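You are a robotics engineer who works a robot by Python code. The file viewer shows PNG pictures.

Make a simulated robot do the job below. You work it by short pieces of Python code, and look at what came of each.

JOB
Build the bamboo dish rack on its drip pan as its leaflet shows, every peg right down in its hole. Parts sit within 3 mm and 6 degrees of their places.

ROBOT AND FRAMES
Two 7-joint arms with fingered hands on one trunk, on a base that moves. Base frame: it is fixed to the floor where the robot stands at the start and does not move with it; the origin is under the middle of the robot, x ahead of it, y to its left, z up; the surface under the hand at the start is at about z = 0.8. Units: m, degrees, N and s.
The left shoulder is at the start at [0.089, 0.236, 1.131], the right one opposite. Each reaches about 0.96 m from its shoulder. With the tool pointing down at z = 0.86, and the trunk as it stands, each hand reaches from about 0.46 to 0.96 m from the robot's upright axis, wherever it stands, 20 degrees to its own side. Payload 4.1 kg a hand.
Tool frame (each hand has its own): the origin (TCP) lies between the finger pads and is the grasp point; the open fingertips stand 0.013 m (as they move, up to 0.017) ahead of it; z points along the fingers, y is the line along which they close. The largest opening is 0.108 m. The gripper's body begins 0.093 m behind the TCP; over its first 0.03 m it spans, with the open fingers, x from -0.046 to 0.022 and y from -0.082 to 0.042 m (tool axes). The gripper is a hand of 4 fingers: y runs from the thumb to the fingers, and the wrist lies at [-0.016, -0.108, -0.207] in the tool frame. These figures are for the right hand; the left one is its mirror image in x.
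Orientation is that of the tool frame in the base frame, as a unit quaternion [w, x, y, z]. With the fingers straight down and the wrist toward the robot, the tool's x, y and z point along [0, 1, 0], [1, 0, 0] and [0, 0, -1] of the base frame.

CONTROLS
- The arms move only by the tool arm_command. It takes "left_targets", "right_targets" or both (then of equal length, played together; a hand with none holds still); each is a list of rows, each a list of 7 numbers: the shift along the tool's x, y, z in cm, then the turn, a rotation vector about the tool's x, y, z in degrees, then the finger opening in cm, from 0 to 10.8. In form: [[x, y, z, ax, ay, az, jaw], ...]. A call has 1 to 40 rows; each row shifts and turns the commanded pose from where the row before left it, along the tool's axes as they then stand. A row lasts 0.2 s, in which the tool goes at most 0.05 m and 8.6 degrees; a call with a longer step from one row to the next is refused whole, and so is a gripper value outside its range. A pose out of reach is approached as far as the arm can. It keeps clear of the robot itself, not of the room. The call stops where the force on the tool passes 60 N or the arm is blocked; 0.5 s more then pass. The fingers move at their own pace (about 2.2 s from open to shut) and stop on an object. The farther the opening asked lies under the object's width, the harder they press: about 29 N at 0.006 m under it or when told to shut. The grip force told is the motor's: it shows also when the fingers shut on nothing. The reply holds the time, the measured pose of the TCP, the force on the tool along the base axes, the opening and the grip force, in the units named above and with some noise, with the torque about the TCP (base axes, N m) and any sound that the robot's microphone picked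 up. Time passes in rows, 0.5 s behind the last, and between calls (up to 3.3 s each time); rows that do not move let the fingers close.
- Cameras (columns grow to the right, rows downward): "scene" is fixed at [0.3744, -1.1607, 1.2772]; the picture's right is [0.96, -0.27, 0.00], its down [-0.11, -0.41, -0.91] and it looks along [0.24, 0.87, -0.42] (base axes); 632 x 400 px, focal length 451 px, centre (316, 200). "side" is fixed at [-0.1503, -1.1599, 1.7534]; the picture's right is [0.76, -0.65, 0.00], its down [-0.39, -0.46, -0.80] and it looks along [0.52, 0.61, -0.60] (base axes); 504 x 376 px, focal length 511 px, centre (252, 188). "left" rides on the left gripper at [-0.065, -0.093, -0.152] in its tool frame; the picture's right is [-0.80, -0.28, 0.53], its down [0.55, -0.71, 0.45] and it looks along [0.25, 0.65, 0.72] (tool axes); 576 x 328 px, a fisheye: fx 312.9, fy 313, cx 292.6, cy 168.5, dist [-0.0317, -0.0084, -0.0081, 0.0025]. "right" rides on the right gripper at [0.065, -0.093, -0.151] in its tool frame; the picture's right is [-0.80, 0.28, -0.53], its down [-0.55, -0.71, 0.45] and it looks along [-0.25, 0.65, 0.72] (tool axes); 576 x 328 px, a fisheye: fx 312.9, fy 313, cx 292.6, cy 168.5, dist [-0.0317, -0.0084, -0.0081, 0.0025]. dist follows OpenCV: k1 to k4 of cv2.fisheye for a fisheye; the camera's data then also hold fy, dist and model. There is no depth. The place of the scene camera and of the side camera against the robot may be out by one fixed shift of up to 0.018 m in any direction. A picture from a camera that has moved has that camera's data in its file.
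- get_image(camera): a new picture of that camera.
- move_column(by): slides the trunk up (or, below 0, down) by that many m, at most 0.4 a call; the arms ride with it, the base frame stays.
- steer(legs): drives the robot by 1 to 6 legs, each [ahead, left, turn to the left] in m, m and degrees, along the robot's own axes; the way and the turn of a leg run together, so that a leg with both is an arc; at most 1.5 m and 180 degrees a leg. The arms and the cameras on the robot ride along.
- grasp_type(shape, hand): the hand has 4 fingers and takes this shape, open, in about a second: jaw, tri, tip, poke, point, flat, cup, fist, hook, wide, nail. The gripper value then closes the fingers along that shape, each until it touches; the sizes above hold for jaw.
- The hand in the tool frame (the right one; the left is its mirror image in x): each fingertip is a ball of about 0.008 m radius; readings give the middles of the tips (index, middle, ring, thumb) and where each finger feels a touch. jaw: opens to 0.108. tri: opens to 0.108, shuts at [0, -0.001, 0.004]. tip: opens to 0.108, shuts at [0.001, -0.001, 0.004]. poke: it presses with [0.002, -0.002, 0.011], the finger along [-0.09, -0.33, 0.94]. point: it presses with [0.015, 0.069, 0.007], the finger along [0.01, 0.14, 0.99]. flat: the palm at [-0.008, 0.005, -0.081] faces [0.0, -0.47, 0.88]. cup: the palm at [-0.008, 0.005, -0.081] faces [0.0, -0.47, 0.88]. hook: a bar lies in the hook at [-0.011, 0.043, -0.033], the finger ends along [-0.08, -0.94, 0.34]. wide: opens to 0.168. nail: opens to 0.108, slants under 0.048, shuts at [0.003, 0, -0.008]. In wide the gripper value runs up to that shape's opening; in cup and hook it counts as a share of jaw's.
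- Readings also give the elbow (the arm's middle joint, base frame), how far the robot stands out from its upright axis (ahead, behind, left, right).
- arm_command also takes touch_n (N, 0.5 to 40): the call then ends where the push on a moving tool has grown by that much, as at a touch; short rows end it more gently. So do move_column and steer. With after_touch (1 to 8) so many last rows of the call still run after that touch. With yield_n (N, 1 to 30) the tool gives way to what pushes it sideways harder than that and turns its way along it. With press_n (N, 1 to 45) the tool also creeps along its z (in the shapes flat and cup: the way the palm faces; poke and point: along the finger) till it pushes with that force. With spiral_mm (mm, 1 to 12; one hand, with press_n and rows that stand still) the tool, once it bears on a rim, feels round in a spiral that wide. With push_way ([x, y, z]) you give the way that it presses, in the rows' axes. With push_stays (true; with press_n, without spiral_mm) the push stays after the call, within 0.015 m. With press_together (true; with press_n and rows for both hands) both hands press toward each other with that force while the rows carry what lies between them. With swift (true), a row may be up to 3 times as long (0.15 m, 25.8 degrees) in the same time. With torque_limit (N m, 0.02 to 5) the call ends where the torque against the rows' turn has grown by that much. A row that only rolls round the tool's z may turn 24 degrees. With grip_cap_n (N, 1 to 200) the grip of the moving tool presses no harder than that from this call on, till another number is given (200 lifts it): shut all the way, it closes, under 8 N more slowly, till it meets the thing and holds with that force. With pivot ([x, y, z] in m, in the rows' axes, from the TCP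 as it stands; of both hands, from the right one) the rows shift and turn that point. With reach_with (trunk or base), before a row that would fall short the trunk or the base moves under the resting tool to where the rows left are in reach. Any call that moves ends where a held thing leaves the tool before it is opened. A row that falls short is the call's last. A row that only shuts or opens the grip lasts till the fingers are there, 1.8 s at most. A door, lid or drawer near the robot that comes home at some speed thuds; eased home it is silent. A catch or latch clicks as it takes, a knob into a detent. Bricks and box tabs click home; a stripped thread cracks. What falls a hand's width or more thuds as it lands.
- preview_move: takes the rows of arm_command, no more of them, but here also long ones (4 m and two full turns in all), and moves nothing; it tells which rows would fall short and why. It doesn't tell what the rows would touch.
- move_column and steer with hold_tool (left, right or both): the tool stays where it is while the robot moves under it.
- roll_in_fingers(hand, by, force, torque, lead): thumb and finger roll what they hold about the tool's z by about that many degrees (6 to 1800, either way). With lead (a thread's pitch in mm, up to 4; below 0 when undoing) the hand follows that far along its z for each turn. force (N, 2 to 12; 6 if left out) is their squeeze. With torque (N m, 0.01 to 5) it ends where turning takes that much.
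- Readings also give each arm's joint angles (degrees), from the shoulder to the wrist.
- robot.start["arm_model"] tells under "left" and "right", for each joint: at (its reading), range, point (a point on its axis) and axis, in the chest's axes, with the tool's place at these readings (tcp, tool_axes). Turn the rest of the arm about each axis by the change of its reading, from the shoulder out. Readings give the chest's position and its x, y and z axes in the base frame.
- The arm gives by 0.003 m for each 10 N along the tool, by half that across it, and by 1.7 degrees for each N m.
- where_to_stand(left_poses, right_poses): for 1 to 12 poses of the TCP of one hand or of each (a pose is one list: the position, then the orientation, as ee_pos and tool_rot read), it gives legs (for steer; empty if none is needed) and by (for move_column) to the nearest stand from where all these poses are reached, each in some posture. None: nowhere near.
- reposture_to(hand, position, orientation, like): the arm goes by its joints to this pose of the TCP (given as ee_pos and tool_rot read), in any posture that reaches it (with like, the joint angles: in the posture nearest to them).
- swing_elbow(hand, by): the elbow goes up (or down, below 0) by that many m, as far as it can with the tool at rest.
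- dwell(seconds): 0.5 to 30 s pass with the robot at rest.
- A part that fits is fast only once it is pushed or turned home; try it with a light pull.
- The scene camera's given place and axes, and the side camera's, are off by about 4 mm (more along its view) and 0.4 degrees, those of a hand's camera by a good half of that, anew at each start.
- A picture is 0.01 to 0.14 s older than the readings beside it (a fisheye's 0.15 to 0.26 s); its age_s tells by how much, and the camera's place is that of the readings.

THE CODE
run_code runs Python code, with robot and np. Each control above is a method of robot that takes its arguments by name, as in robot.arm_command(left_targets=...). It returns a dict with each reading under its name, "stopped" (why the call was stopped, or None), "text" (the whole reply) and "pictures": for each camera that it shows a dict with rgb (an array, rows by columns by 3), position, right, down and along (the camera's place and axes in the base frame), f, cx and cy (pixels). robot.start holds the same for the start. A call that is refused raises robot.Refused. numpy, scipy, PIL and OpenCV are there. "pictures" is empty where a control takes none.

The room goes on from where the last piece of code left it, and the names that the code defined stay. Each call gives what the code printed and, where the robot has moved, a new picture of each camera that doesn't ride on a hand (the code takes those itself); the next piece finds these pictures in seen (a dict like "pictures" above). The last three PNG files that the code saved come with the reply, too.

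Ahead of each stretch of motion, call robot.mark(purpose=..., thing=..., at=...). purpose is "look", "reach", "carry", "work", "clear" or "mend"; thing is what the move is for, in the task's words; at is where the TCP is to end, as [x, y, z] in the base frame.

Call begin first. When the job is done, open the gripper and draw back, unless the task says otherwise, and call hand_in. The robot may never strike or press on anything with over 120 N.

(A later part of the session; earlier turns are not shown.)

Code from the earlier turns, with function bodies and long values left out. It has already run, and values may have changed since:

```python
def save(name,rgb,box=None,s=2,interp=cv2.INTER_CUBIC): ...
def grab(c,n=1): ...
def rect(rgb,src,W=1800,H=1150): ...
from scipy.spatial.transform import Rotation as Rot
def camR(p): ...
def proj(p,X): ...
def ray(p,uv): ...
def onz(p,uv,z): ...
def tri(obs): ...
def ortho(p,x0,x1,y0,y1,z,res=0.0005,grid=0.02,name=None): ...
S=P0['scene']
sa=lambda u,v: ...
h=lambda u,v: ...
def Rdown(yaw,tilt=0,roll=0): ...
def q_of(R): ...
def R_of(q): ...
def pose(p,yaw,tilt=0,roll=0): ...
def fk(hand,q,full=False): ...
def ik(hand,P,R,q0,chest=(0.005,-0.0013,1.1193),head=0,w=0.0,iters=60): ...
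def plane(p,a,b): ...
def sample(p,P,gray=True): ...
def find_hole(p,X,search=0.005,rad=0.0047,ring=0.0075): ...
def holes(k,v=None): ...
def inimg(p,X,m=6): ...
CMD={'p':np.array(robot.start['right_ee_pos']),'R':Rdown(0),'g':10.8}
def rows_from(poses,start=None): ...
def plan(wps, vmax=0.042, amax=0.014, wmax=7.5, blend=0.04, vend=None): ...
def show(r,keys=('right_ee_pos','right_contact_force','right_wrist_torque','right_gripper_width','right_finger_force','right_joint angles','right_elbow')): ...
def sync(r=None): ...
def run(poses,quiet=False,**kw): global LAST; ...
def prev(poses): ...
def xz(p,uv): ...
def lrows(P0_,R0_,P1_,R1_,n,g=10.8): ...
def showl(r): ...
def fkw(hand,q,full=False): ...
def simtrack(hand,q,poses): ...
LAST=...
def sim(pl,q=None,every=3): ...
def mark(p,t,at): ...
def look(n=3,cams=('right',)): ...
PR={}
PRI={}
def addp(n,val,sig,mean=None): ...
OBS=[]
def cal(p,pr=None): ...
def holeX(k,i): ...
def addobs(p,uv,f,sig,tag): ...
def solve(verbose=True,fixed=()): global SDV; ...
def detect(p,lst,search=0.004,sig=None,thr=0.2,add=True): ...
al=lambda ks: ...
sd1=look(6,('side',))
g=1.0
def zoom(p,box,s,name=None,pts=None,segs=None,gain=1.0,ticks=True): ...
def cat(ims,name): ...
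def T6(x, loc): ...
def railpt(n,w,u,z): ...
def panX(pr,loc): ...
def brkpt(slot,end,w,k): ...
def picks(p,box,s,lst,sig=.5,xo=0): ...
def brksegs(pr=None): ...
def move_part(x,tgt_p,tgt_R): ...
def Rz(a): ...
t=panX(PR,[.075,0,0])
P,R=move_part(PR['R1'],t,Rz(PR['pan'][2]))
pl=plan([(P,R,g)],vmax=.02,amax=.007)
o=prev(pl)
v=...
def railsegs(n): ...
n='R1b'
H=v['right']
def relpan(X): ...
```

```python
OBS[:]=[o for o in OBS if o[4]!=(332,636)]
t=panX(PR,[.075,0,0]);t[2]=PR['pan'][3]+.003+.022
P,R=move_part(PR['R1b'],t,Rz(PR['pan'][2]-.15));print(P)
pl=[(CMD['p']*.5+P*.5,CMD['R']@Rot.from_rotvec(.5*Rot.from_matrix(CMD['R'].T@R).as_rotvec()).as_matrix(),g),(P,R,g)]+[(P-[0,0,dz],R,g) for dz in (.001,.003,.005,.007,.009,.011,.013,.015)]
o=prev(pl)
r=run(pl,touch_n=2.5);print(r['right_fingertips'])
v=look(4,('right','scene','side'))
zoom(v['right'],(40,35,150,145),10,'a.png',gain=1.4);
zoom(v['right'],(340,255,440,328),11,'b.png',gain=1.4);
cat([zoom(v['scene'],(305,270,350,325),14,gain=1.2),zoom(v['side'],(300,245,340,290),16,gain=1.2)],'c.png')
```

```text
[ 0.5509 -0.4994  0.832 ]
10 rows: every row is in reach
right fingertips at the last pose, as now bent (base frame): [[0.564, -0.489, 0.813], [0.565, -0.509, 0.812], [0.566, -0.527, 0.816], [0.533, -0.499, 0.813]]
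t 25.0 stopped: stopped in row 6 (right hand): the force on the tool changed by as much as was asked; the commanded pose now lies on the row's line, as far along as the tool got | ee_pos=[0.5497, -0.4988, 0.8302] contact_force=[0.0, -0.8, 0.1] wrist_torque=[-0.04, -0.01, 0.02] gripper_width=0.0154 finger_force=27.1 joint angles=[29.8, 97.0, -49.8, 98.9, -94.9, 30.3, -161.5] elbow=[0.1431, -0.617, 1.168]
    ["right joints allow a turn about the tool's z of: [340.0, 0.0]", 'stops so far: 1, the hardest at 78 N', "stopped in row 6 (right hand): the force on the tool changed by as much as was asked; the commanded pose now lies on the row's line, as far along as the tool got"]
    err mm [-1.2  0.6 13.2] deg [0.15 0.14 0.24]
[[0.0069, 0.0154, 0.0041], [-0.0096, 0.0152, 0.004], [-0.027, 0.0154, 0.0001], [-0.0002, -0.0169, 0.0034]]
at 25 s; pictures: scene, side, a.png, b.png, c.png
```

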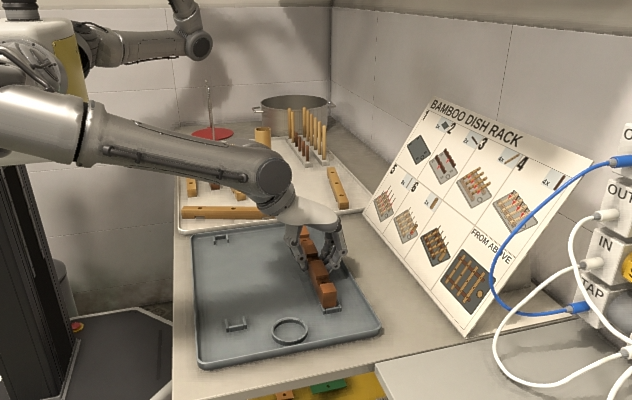

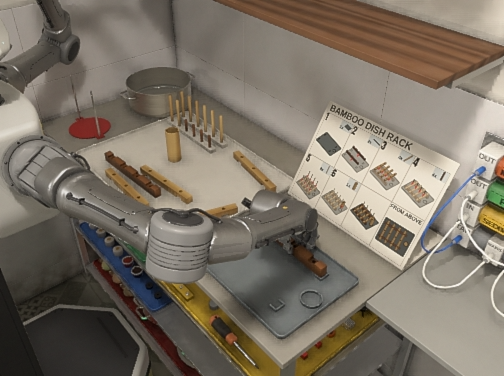

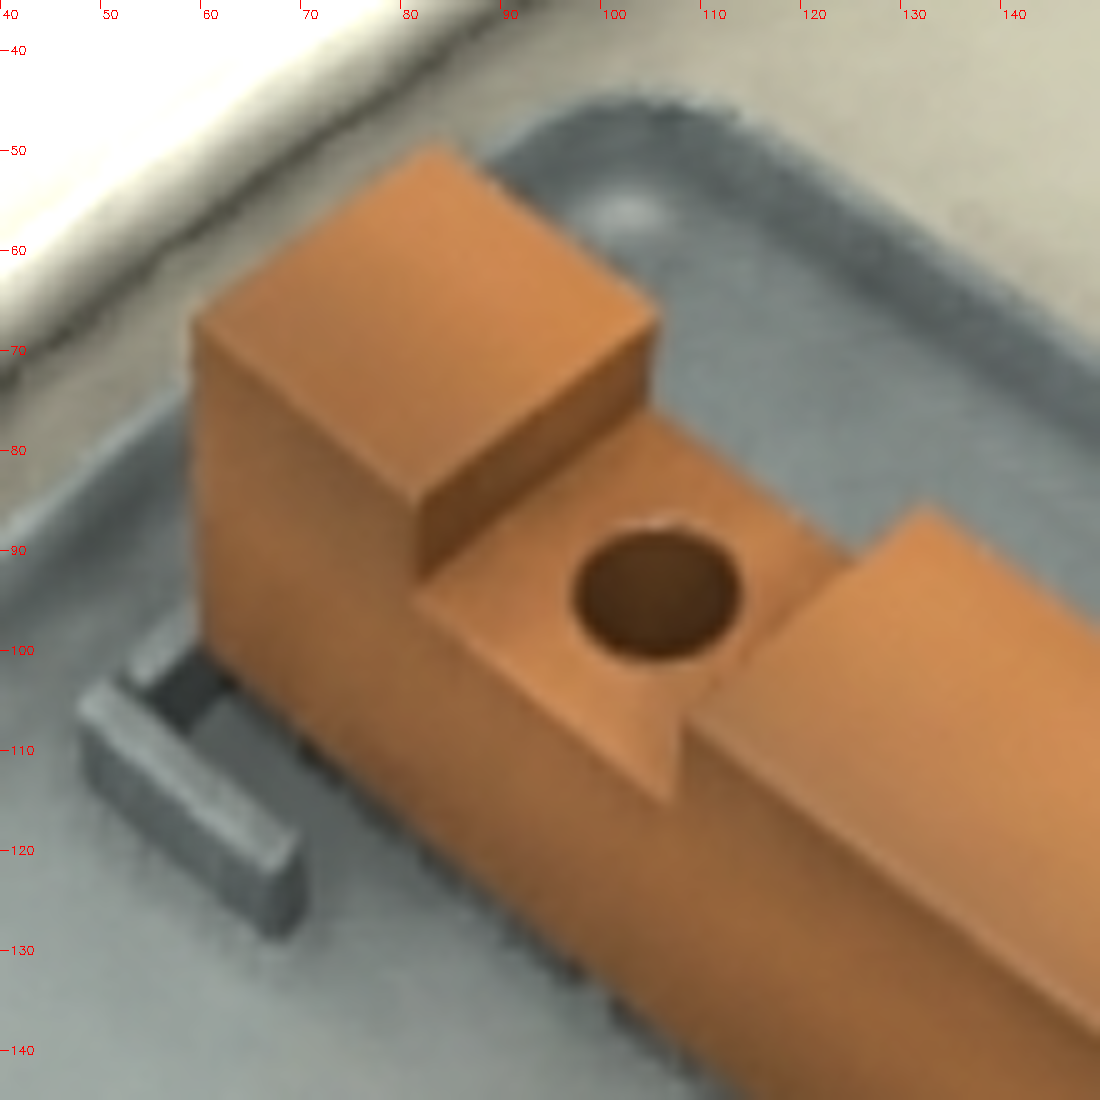

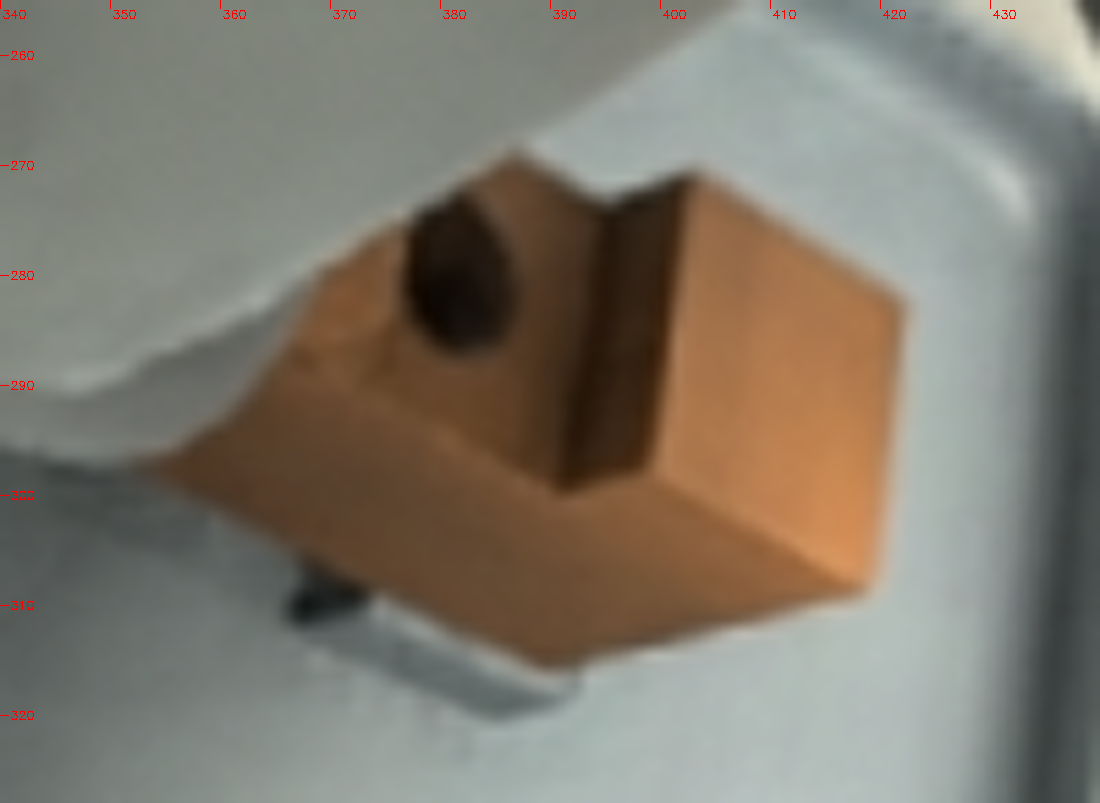

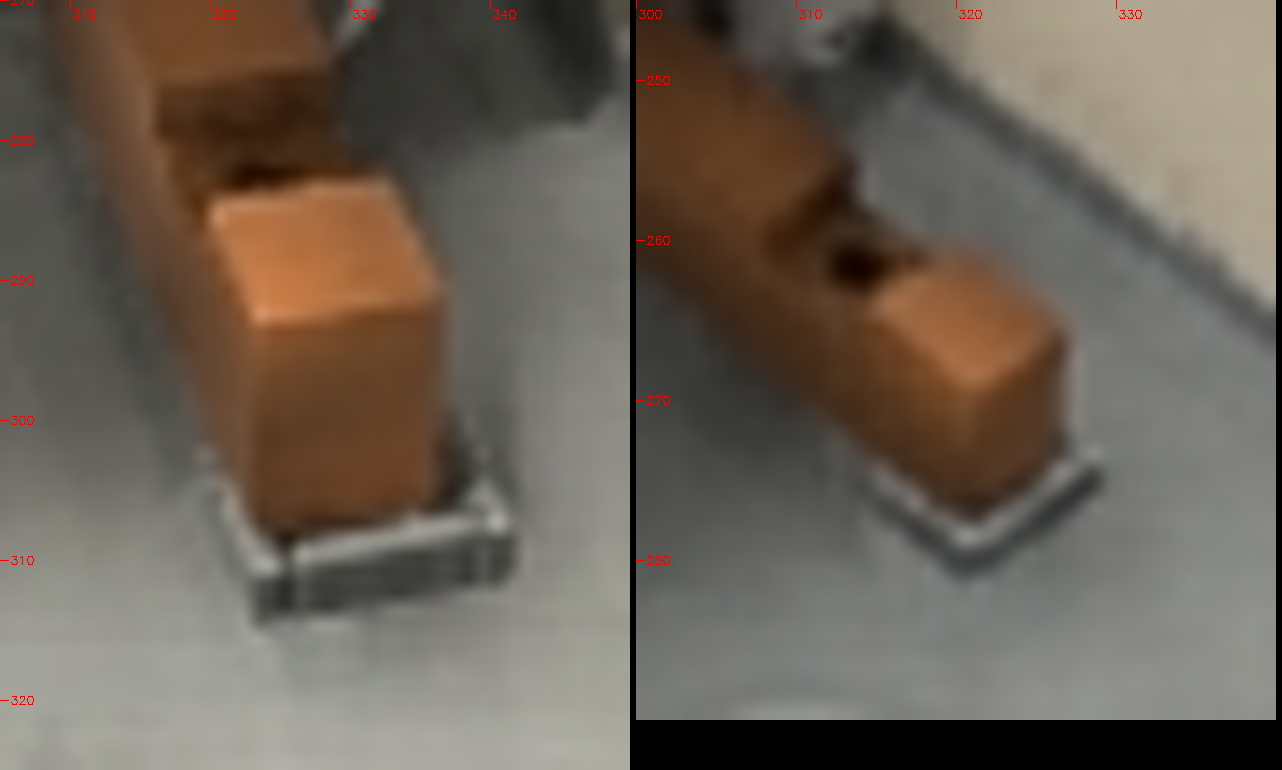

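```python
addp('R1c',PR['R1b'],[.02]*3+[5]*3)
n='R1c';H=v['right']
picks(H,(40,35),10,[((437,138),railpt(n,1,(1,),'t')),((191,317),railpt(n,-1,(1,),'t')),((199,643),railpt(n,-1,(1,),'b')),((664,309),railpt(n,1,(3,1),'t')),((416,501),railpt(n,-1,(3,1),'t')),((415,591),railpt(n,-1,(3,1),'f')),((648,402),railpt(n,1,(3,1),'f')),((926,500),railpt(n,1,(3,-1),'t')),((684,712),railpt(n,-1,(3,-1),'t')),((670,807),railpt(n,-1,(3,-1),'f')),((657,594),railpt(n,0,(3,0),'f')),
 ((90,695),brkpt(1,1,-1,1)),((287,855),brkpt(1,1,-1,0))])
picks(H,(340,255),11,[((909,301),railpt(n,1,(-1,),'t')),((872,595),railpt(n,-1,(-1,),'t')),((547,673),railpt(n,-1,(-1,),'b')),((699,167),railpt(n,1,(0,-1),'t')),((653,472),railpt(n,-1,(0,-1),'t')),((558,495),railpt(n,-1,(0,-1),'f')),((600,203),railpt(n,1,(0,-1),'f')),((459,272),railpt(n,0,(0,0),'f')),
 ((578,690),brkpt(1,-1,-1,1))])
picks(v['scene'],(305,270),14,[((256,325),railpt(n,-1,(-1,),'t')),((445,295),railpt(n,1,(-1,),'t')),((258,541),railpt(n,-1,(-1,),'b')),((437,512),railpt(n,1,(-1,),'b')),((268,571),brkpt(1,-1,-1,1)),((503,530),brkpt(1,-1,1,1))],.4)
picks(v['side'],(300,245),16,[((973,389),railpt(n,-1,(-1,),'t')),((1070,326),railpt(n,1,(-1,),'t')),((856,264),railpt(n,0,(0,0),'f'))],.45,636)
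solve(['cam_right','pan','brk','R1c'])
for e in(1,-1): print(e,np.round(1000*(relpan(railpt(n,0,(e,),'b')(PR))-[.075,e*.14,0]),1))
print(LAST['right_touch'])
```

```text
chi2 118.5 n 318
   cam_right [-0.      0.0003  0.0007  0.0467  0.2225  0.0083] +- [0.0013 0.0013 0.0012 0.115  0.1064 0.0798]
   pan [ 0.4742 -0.4677 -0.0388  0.8139] +- [0.0013 0.0013 0.0956 0.0012]
   brk [0.0136 0.1224 0.1442 0.1425] +- [0.0001 0.0002 0.0003 0.0005]
   R1c [ 0.5501 -0.4683  0.8371  0.1661  0.2818 -1.6324] +- [0.0013 0.0013 0.0012 0.1645 0.4286 0.1394]
1 [ 4.7 -0.7  2. ]
-1 [-3.1 -0.1  1.2]
[[0.008, 0.0101, 0.0045], [-0.0086, 0.0095, 0.0042], [-0.0277, 0.0092, 0.0002], [-0.0013, -0.0118, 0.0039]]
at 25 s; pictures: none, as the robot has not moved
```

```python
CMD['p'][2]=.8302
p0=CMD['p'].copy();R0=CMD['R']
mark('work','first dark rail into the far brackets',p0-[0,0,.009])
angs=[.35,.7,1.0,1.2,1.35,1.5,1.6,1.6,1.6,1.6,1.6]
pl=[(p0+[0,.0004*a/1.6,0],Rz(a)@R0,g) for a in angs]
r=run(pl,press_n=2.5);print(r['right_fingertips'],r.get('right_mean force'))
v=look(4,('right','scene','side'))
save('a.png',v['right']['rgb'],None,2.5)
cat([zoom(v['scene'],(305,270,350,325),14,gain=1.2),zoom(v['side'],(300,245,340,290),16,gain=1.2)],'c.png')
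```

```text
t 27.7 stopped: None | ee_pos=[0.5503, -0.4983, 0.8265] contact_force=[0.5, -0.2, -0.9] wrist_torque=[-0.01, 0.0, -0.05] gripper_width=0.0145 finger_force=22.8 joint angles=[29.2, 96.7, -49.9, 98.5, -93.4, 29.2, -164.5] elbow=[0.1418, -0.6176, 1.1672]
    ["right joints allow a turn about the tool's z of: [350.0, 0.0]", 'stops so far: 1, the hardest at 78 N']
    err mm [-0.6  0.7 -3.7] deg [-0.11 -0.13 -0.07]
[[0.0104, 0.0144, 0.0048], [-0.0104, 0.0151, 0.0042], [-0.027, 0.0154, 0.0001], [-0.0002, -0.0169, 0.0034]] [0.19, -0.14, -0.54]
at 28 s; pictures: scene, side, a.png, c.png
```

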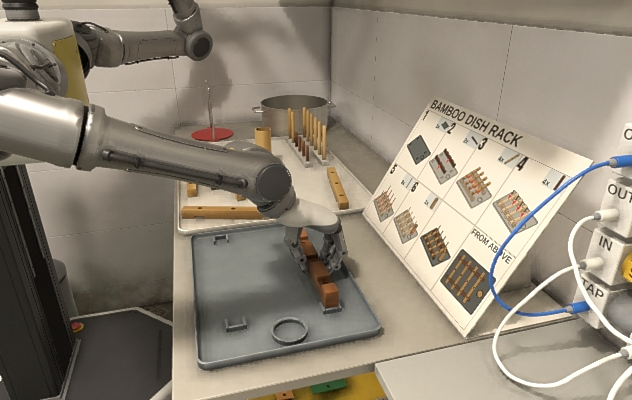

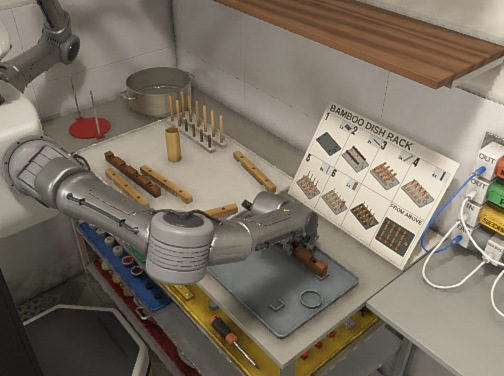

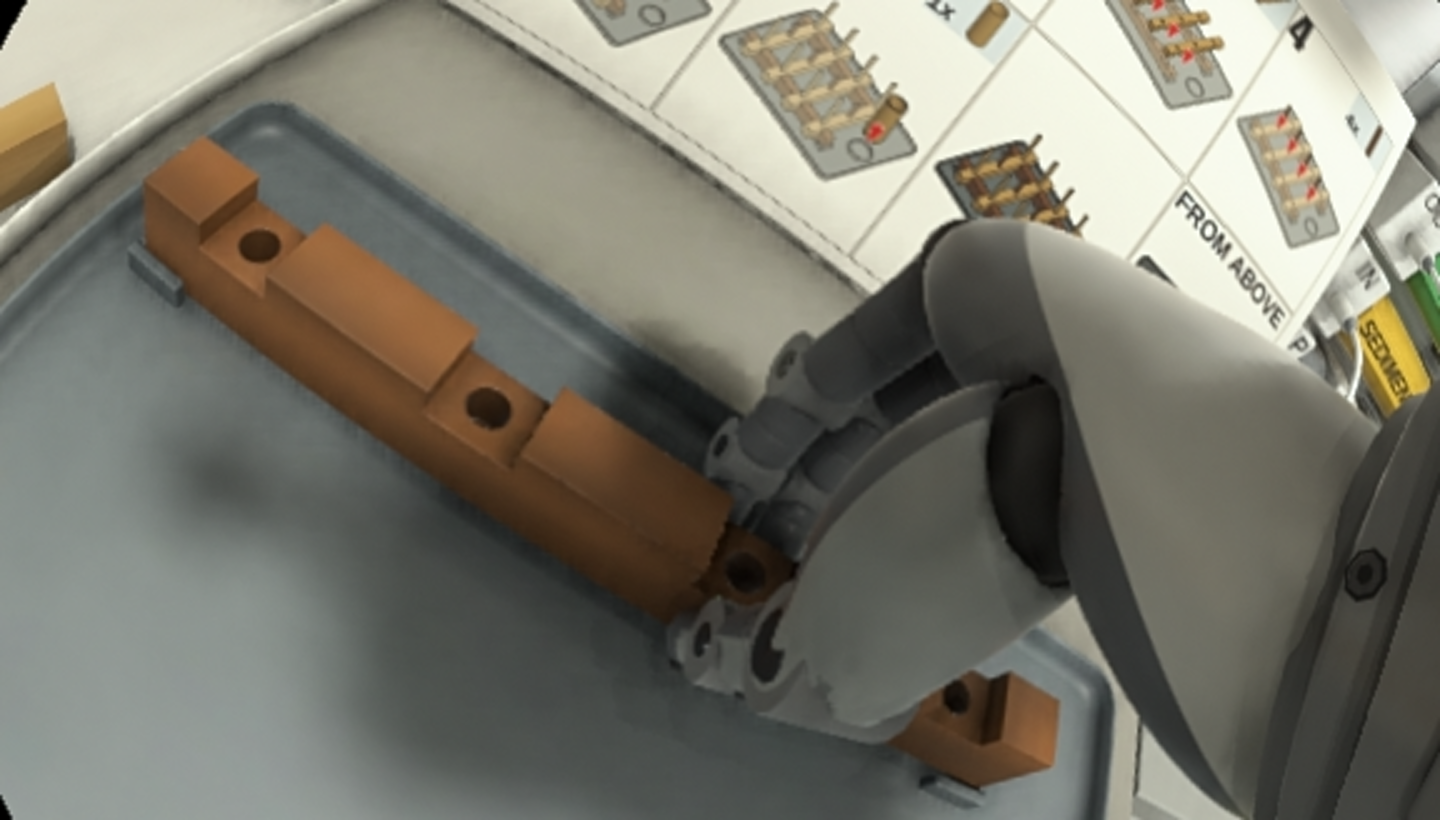

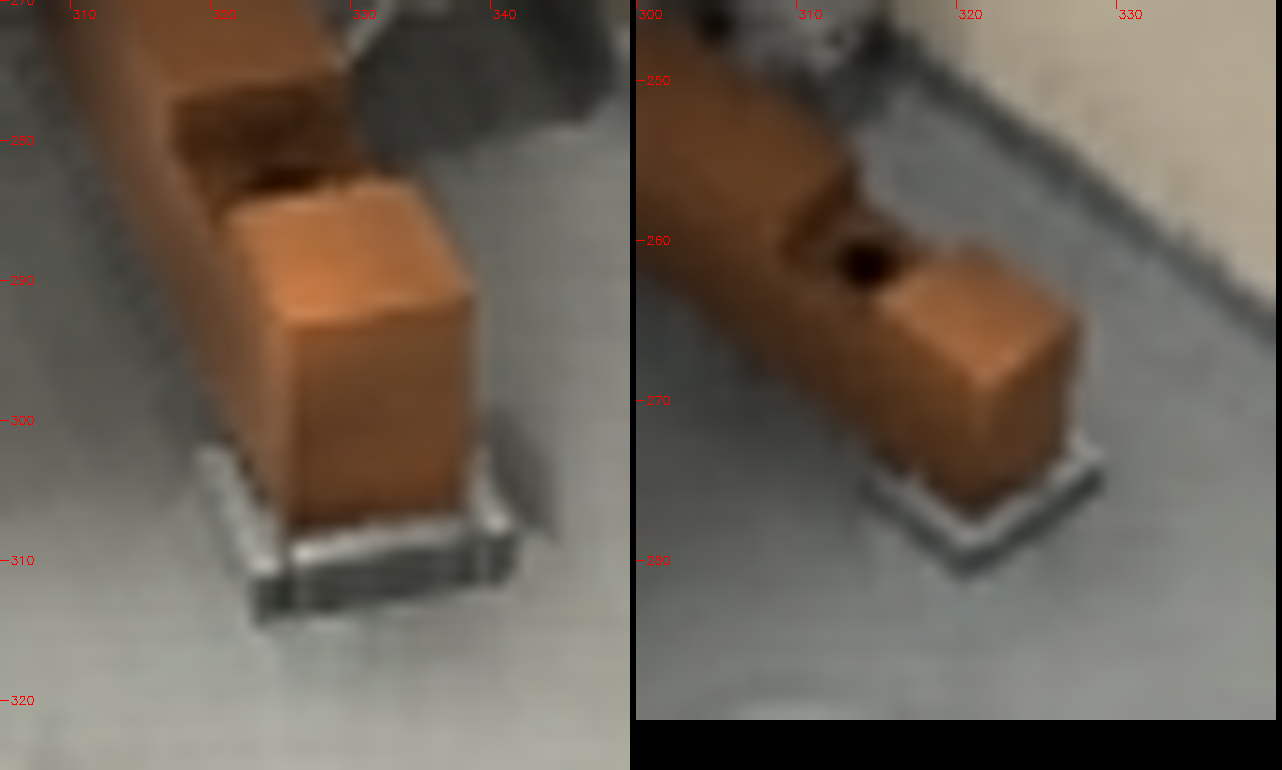

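```python
CMD['p'][2]=.8265
p0=CMD['p'].copy();R0=CMD['R']
pl=[(p0-[0,0,.0015*i],R0,g) for i in range(1,9)]
r=run(pl,touch_n=5);print(r['right_fingertips'],r.get('right_mean force'))
CMD['p'][2]=r['right_ee_pos'][2]
v=look(4,('right','scene','side'))
save('a.png',v['right']['rgb'],None,2.5)
cat([zoom(v['scene'],(305,270,350,325),14,gain=1.2),zoom(v['side'],(300,245,340,290),16,gain=1.2)],'c.png')
```

```text
t 29.8 stopped: stopped in row 8 (right hand): the force on the tool changed by as much as was asked; the commanded pose now lies on the row's line, as far along as the tool got | ee_pos=[0.5497, -0.4981, 0.8209] contact_force=[0.0, -0.4, 1.9] wrist_torque=[0.04, 0.0, 0.03] gripper_width=0.0156 finger_force=27.6 joint angles=[28.9, 96.1, -50.0, 98.1, -93.8, 28.7, -164.6] elbow=[0.1404, -0.6157, 1.161]
    ["right joints allow a turn about the tool's z of: [350.0, 0.0]", 'stops so far: 1, the hardest at 78 N', "stopped in row 8 (right hand): the force on the tool changed by as much as was asked; the commanded pose now lies on the row's line, as far along as the tool got"]
    err mm [-1.2  0.9  6.4] deg [ 0.13 -0.05  0.1 ]
[[0.0084, 0.0148, 0.0039], [-0.0108, 0.0141, 0.0045], [-0.0265, 0.0137, -0.0003], [-0.0002, -0.0169, 0.0034]] None
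at 30 s; pictures: scene, side, a.png, c.png
```

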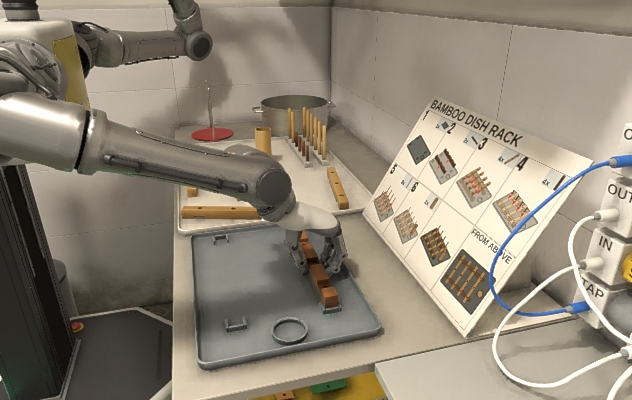

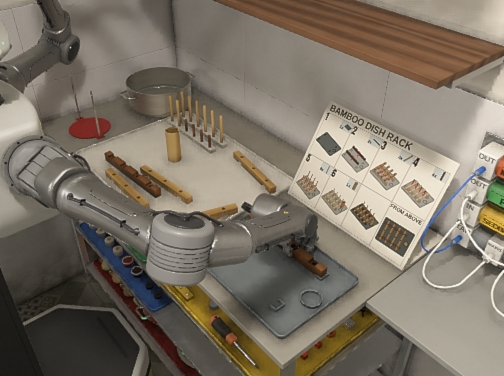

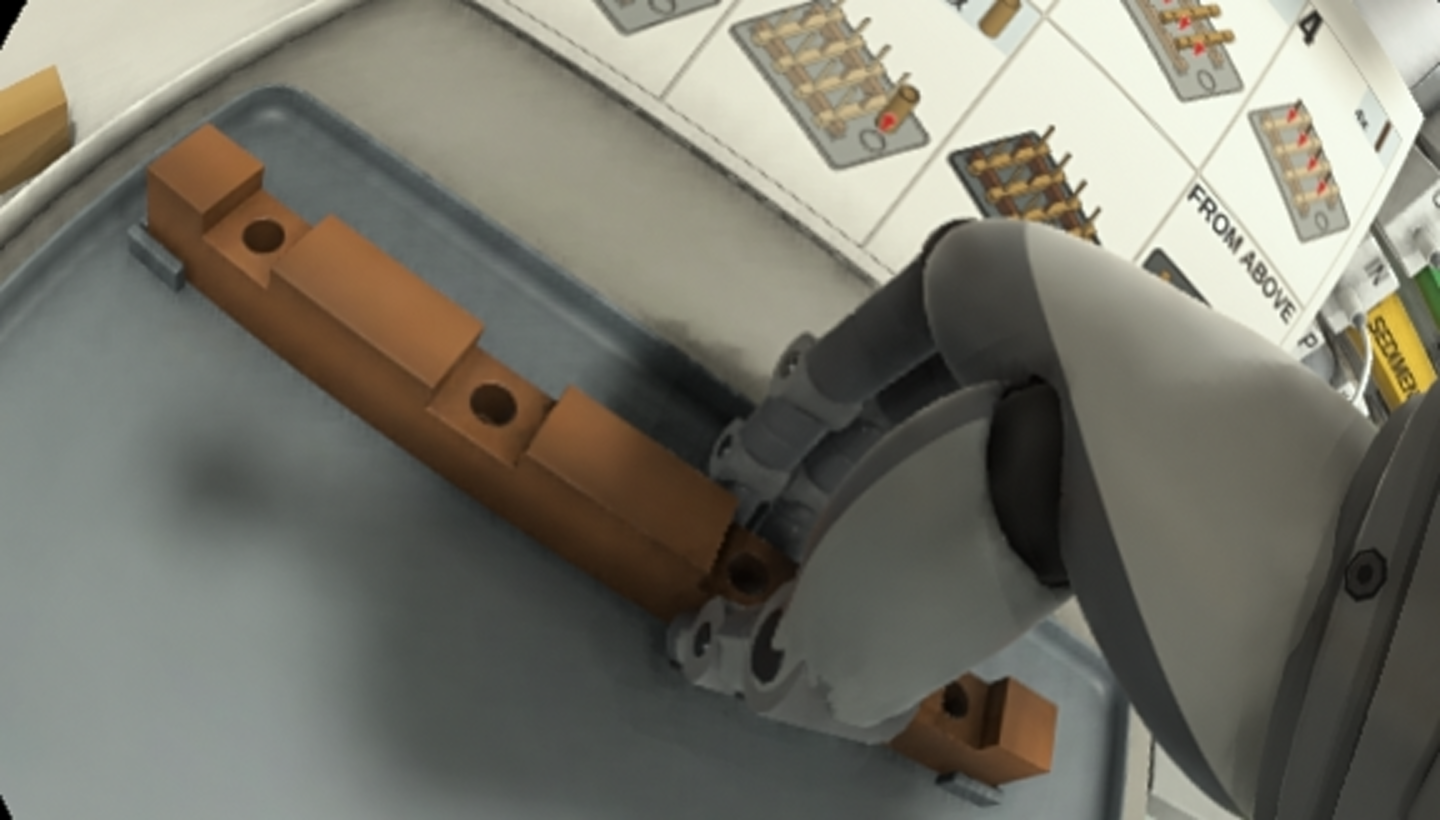

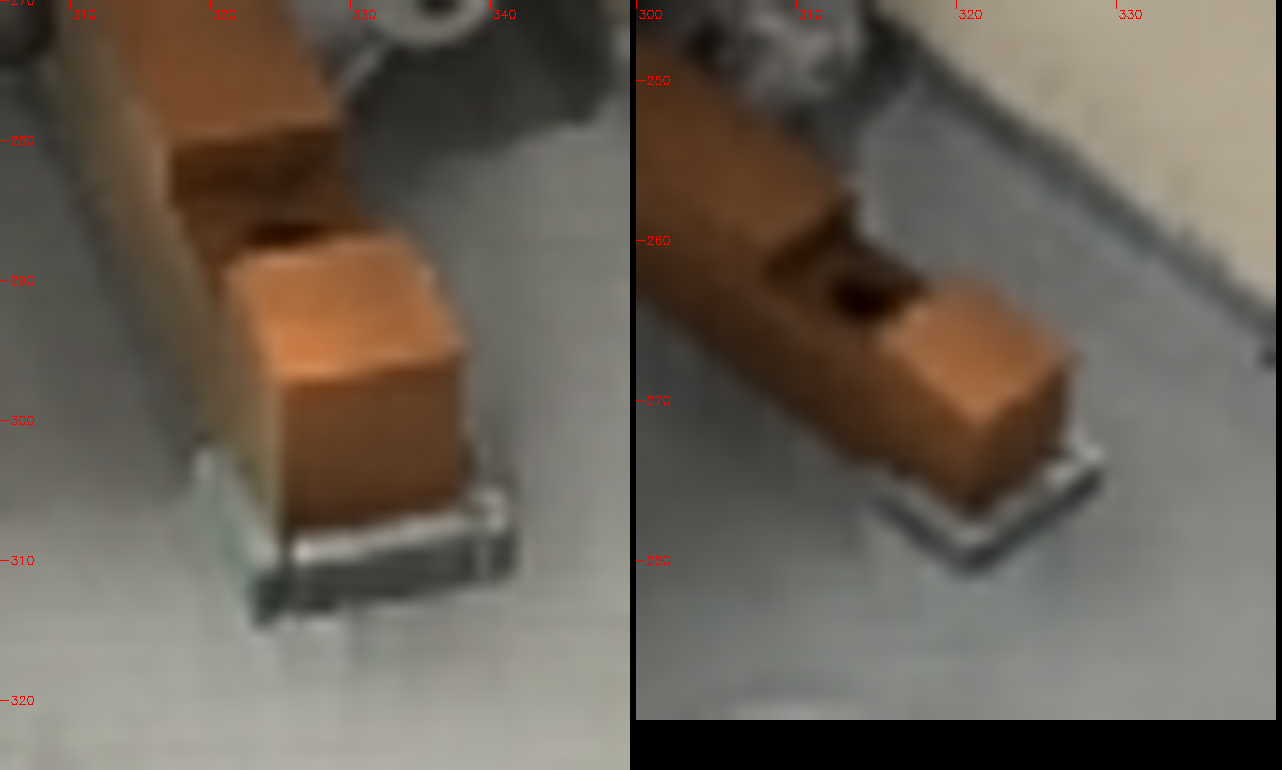

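```python
Sc=cal(S);zb=PR['zr'][0]-.022;zt=PR['zr'][0]+.008
e0=onz(Sc,sa(354.5,695.5),zb);e1=onz(Sc,sa(258.5,400),zt);print(e0,e1,np.linalg.norm((e1-e0)[:2]),PR['zr'],PR['zs'],PR['A'],PR['B'],PR['C'],PR['D'])
d=(e1-e0)[:2];d/=np.linalg.norm(d);c=e0[:2]+d*.14;PR['N']=np.r_[c,np.degrees(np.arctan2(d[1],d[0]))];PRI['N']=(PR['N'].copy(),np.array([.004,.006,1.5]));print(PR['N'])
Gp=np.r_[c+d*.02,.915];yaw=PR['N'][2]-90
p0=CMD['p'].copy();R0=CMD['R']
sv=dict(CMD);CMD['g']=3.6
pl=plan([(p0+[0,0,.08],R0,3.6),([.43,-.1,.94],Rdown(0),3.6),(Gp,Rdown(yaw),3.4)],blend=[.05,.12],vmax=.045);CMD.update(sv)
q=sim(pl);prev(pl)
CMD['p'],CMD['R']=pl[-1][:2];pl2=plan([(np.r_[c+d*.035,.822],Rdown(yaw),3.4)]);sim(pl2,q);CMD.update(sv);prev(pl+pl2)
```

```text
[ 0.409  -0.0601  0.805 ] [0.3906 0.2091 0.835 ] 0.26988451674115144 [0.827] [0.827] [ 0.3501  0.0193 89.9825] [ 0.4537 -0.034  95.5549] [  0.4371  -0.2319 -16.8667] [ 0.7049 -0.1555 80.5499]
[ 0.3995  0.0796 93.9055]
    [ 0.548 -0.49   0.886] [  32.  101.  -47.  101.  -89.   34. -165.] [ 0.136 -0.612  1.194]
    [ 0.513 -0.374  0.913] [  41.   98.  -44.  120. -109.   51. -134.] [ 0.157 -0.609  1.192]
    [ 0.476 -0.253  0.925] [  52.   81.  -42.  135. -119.   78. -113.] [ 0.249 -0.585  1.139]
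    [ 0.442 -0.132  0.933] [  66.   55.  -48.  140. -123.  104.  -94.] [ 0.387 -0.475  1.096]
    [ 0.415 -0.008  0.928] [  75.   30.  -56.  133. -127.  117.  -82.] [ 0.461 -0.317  1.077]
    [0.4   0.09  0.916] [  79.   15.  -60.  122. -132.  118.  -80.] [ 0.468 -0.211  1.069]
    [0.398 0.1   0.915] [  79.   14.  -61.  121. -132.  118.  -80.] [ 0.468 -0.202  1.069]
19 rows: every row is in reach
right fingertips at the last pose, as now bent (base frame): [[0.412, 0.109, 0.911], [0.413, 0.09, 0.911], [0.413, 0.074, 0.915], [0.381, 0.099, 0.912]]
    [0.397 0.11  0.852] [  74.   12.  -68.  119. -139.  113.  -79.] [ 0.459 -0.201  1.033]
    [0.397 0.114 0.822] [  72.   11.  -71.  117. -142.  111.  -79.] [ 0.454 -0.2    1.017]
24 rows: every row is in reach
right fingertips at the last pose, as now bent (base frame): [[0.411, 0.124, 0.818], [0.412, 0.105, 0.818], [0.412, 0.089, 0.822], [0.38, 0.114, 0.819]]
at 30 s; pictures: scene, side
```

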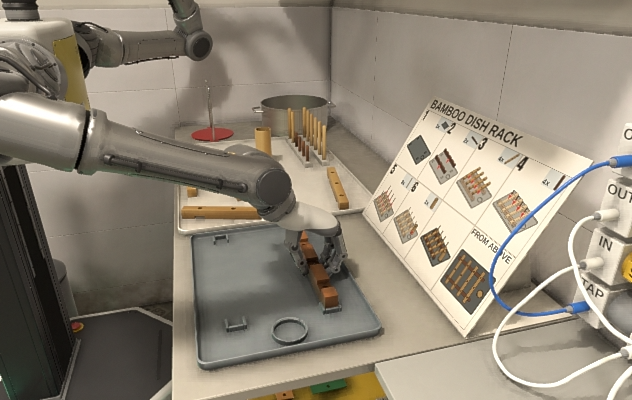

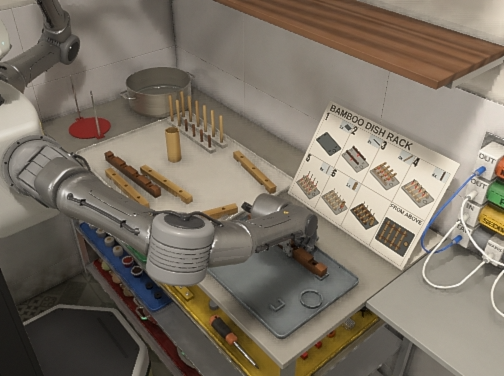

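```python
mark('clear','first dark rail',p0+[0,0,.06])
r=run([(p0,R0,3.6)])
mark('reach','second dark rail',Gp)
r=run(pl+[pl[-1]]*2)
v=look(4,('right','scene'))
save('a.png',v['right']['rgb'],None,2.5)
detect(v['right'],[('N',3),('N',2),('N',1),('N',0),('A',2),('B',2)],0.008,add=False)
ortho(cal(v['right']),0.32,0.48,-0.02,0.26,0.827,res=0.0002,grid=0.02,name='b.png');
```

```text
t 31.2 stopped: None | ee_pos=[0.5503, -0.4991, 0.8199] contact_force=[-0.1, 0.8, -0.3] wrist_torque=[0.01, -0.02, 0.02] gripper_width=0.0366 finger_force=0.0 joint angles=[28.8, 96.1, -50.0, 98.1, -94.0, 28.7, -164.4] elbow=[0.1404, -0.6157, 1.161]
    ["right joints allow a turn about the tool's z of: [350.0, 0.0]", 'stops so far: 1, the hardest at 78 N']
    err mm [-0.6 -0.1 -1. ] deg [ 0.14 -0.05  0.02]
t 36.2 stopped: None | ee_pos=[0.3958, 0.1001, 0.9148] contact_force=[0.2, -0.5, 0.3] wrist_torque=[0.0, 0.02, -0.02] gripper_width=0.035 finger_force=0.1 joint angles=[100.0, 18.7, -78.0, 119.8, -117.0, 97.6, -63.1] elbow=[0.4719, -0.19, 1.2089]
    ["right joints allow a turn about the tool's z of: [270.0, -80.0]", 'stops so far: 1, the hardest at 78 N']
    err mm [-2.3  0.6 -0.2] deg [-0.08 -0.08  0.14]
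   right N 3 [152.6 210.5] 0.62 [-1.2 -7.3  0. ]
   right N 2 [224.8 255.4] 0.70 [-0.9 -7.   0. ]
   right N 1 [285.1 281.9] 0.18 [3.7 3.6 0. ]
   right N 0 [348.  317.5] 0.72 [-0.9 -5.8  0. ]
   right A 2 [214.5 311.3] 0.69 [-0.4 -1.   0. ]
   right B 2 [307.4 250.8] 0.25 [-0.4 -1.4  0. ]
at 36 s; pictures: scene, side, a.png, b.png
```

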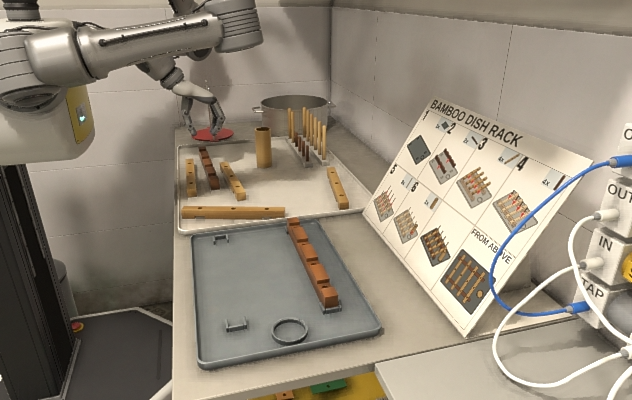

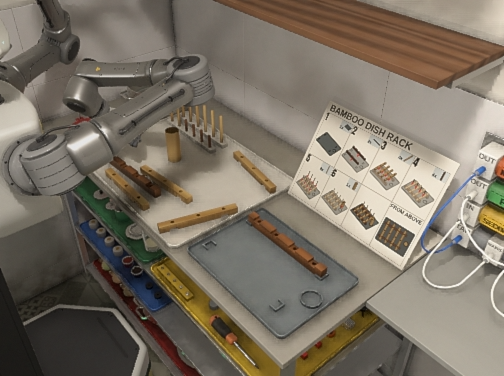

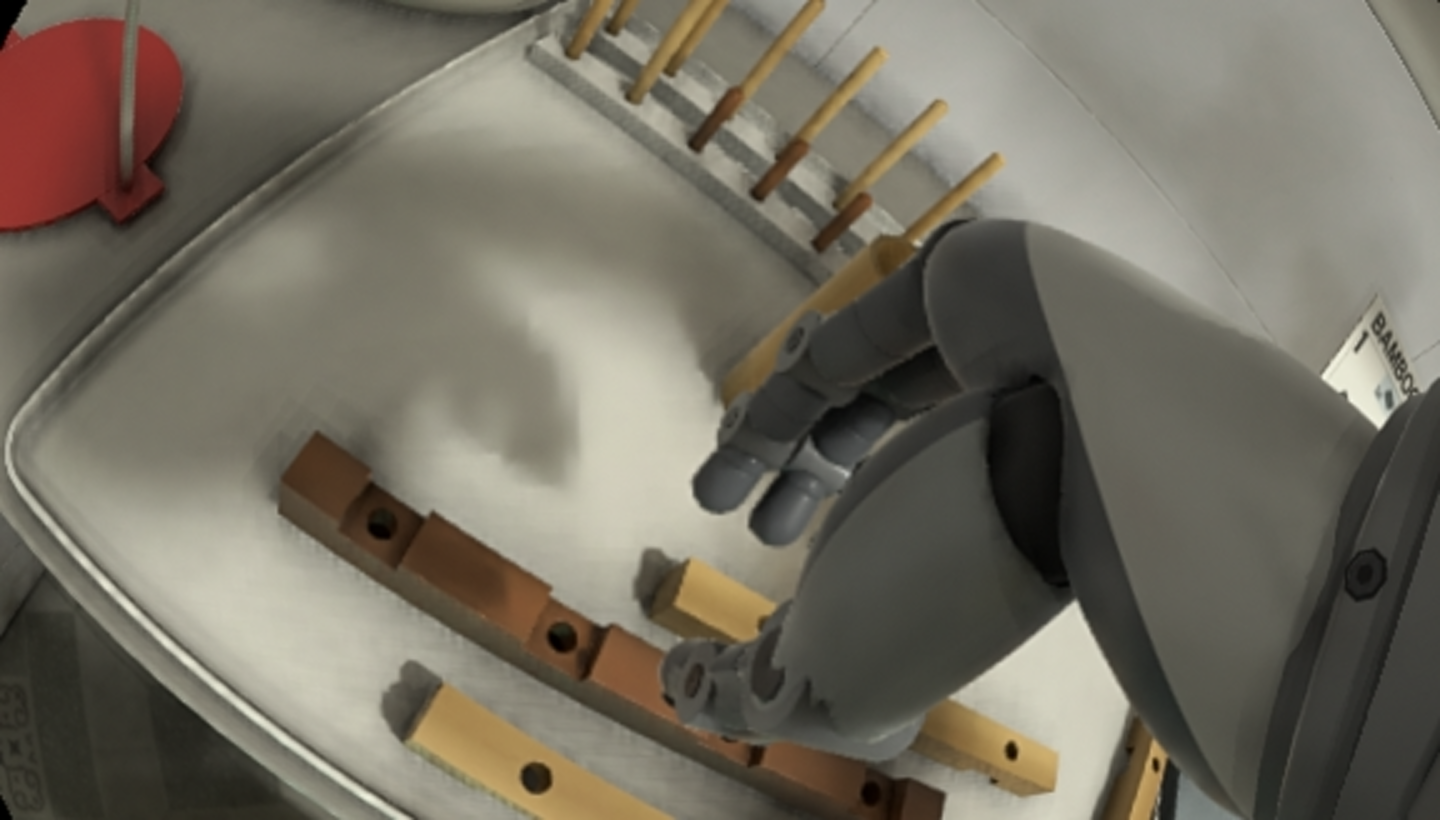

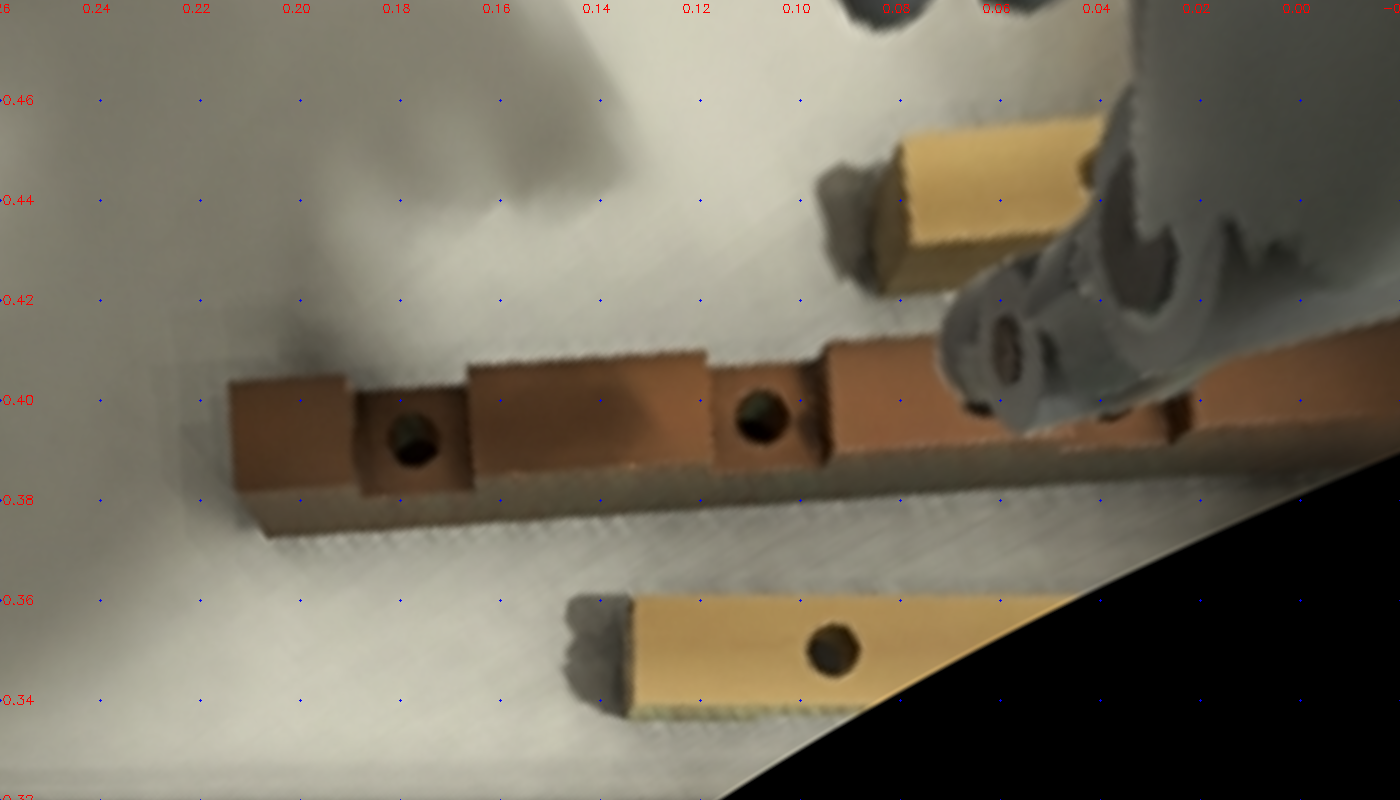

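```python
PR['N'][1]-=.007;PRI['N']=(PR['N'].copy(),np.array([.01,.01,3]))
detect(v['right'],[('N',3),('N',2),('N',0),('A',2),('B',0)],0.003)
solve(['cam_right','N','A','B','zs','zr'])
yaw=PR['N'][2]-90;R=Rdown(yaw)
G=np.r_[PR['N'][:2],.830]+R@[.009,-.0006,0]
off=np.array([-.0020,.0005,-.0002]) # measured minus commanded here
pl=plan([(G-off+[0,0,.05],R,3.0),(G-off+[0,0,.016],R,2.85)],vmax=.025,amax=.008)
mark('reach','second dark rail',G);print(G)
r=run(pl+[pl[-1]]);print(r['right_fingertips'])
print('tips',np.array(r['right_fingertips'])@R_of(r['right_tool_rot']).T+r['right_ee_pos'])
v=look(3,('right','scene'));save('a.png',v['right']['rgb'],None,2.5);zoom(v['scene'],(170,110,260,200),12,'b.png');
detect(v['right'],[('N',3),('N',2),('A',2)],0.004,add=False)
```

```text
right N 3 [152.6 210.5] 0.62 [-1.2 -0.3  0. ]
   right N 2 [224.8 255.4] 0.70 [-0.9  0.   0. ]
   right N 0 [348.  317.5] 0.72 [-0.9  1.2  0. ]
   right A 2 [214.5 311.3] 0.69 [-0.4 -1.   0. ]
   right B 0 [404.7 300.4] 0.66 [-0.8 -0.8  0. ]
chi2 123.3 n 328
   cam_right [0.0003 0.0001 0.0009 0.0345 0.1736 0.0879] +- [0.0012 0.0013 0.0012 0.1051 0.0933 0.0637]
   A [ 0.3503  0.0179 89.9942] +- [0.0013 0.0013 0.2795]
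   B [ 0.4538 -0.0352 95.5791] +- [0.0013 0.0013 0.2943]
   N [ 0.3995  0.0721 94.1179] +- [0.0013 0.0013 0.1385]
   zs [0.8274] +- [0.0012]
   zr [0.8265] +- [0.0012]
[0.3982 0.081  0.83  ]
t 37.7 stopped: None | ee_pos=[0.4009, 0.0819, 0.8466] contact_force=[0.5, 0.4, 1.0] wrist_torque=[0.03, 0.0, 0.03] gripper_width=0.0278 finger_force=0.1 joint angles=[94.3, 17.9, -85.6, 121.2, -125.5, 95.2, -60.0] elbow=[0.4725, -0.1979, 1.165]
    ["right joints allow a turn about the tool's z of: [270.0, -80.0]", 'stops so far: 1, the hardest at 78 N']
    err mm [0.7 1.4 0.4] deg [-0.08 -0.08 -0.07]
[[0.0083, 0.0221, 0.0039], [-0.0094, 0.0216, 0.0038], [-0.0279, 0.0226, 0.0002], [-0.0004, -0.023, 0.0029]]
tips [[0.4224 0.0917 0.8427]
 [0.4231 0.074  0.8428]
 [0.4254 0.0557 0.8465]
 [0.378  0.0799 0.8437]]
   right N 3 [140.9 159.4] 0.60 [-0.9  2.1  0. ]
   right N 2 [232.7 220.5] 0.61 [-1.2  3.   0. ]
   right A 2 [217.7 293.8] 0.69 [-0.7  3.7  0. ]
at 38 s; pictures: scene, side, a.png, b.png
```

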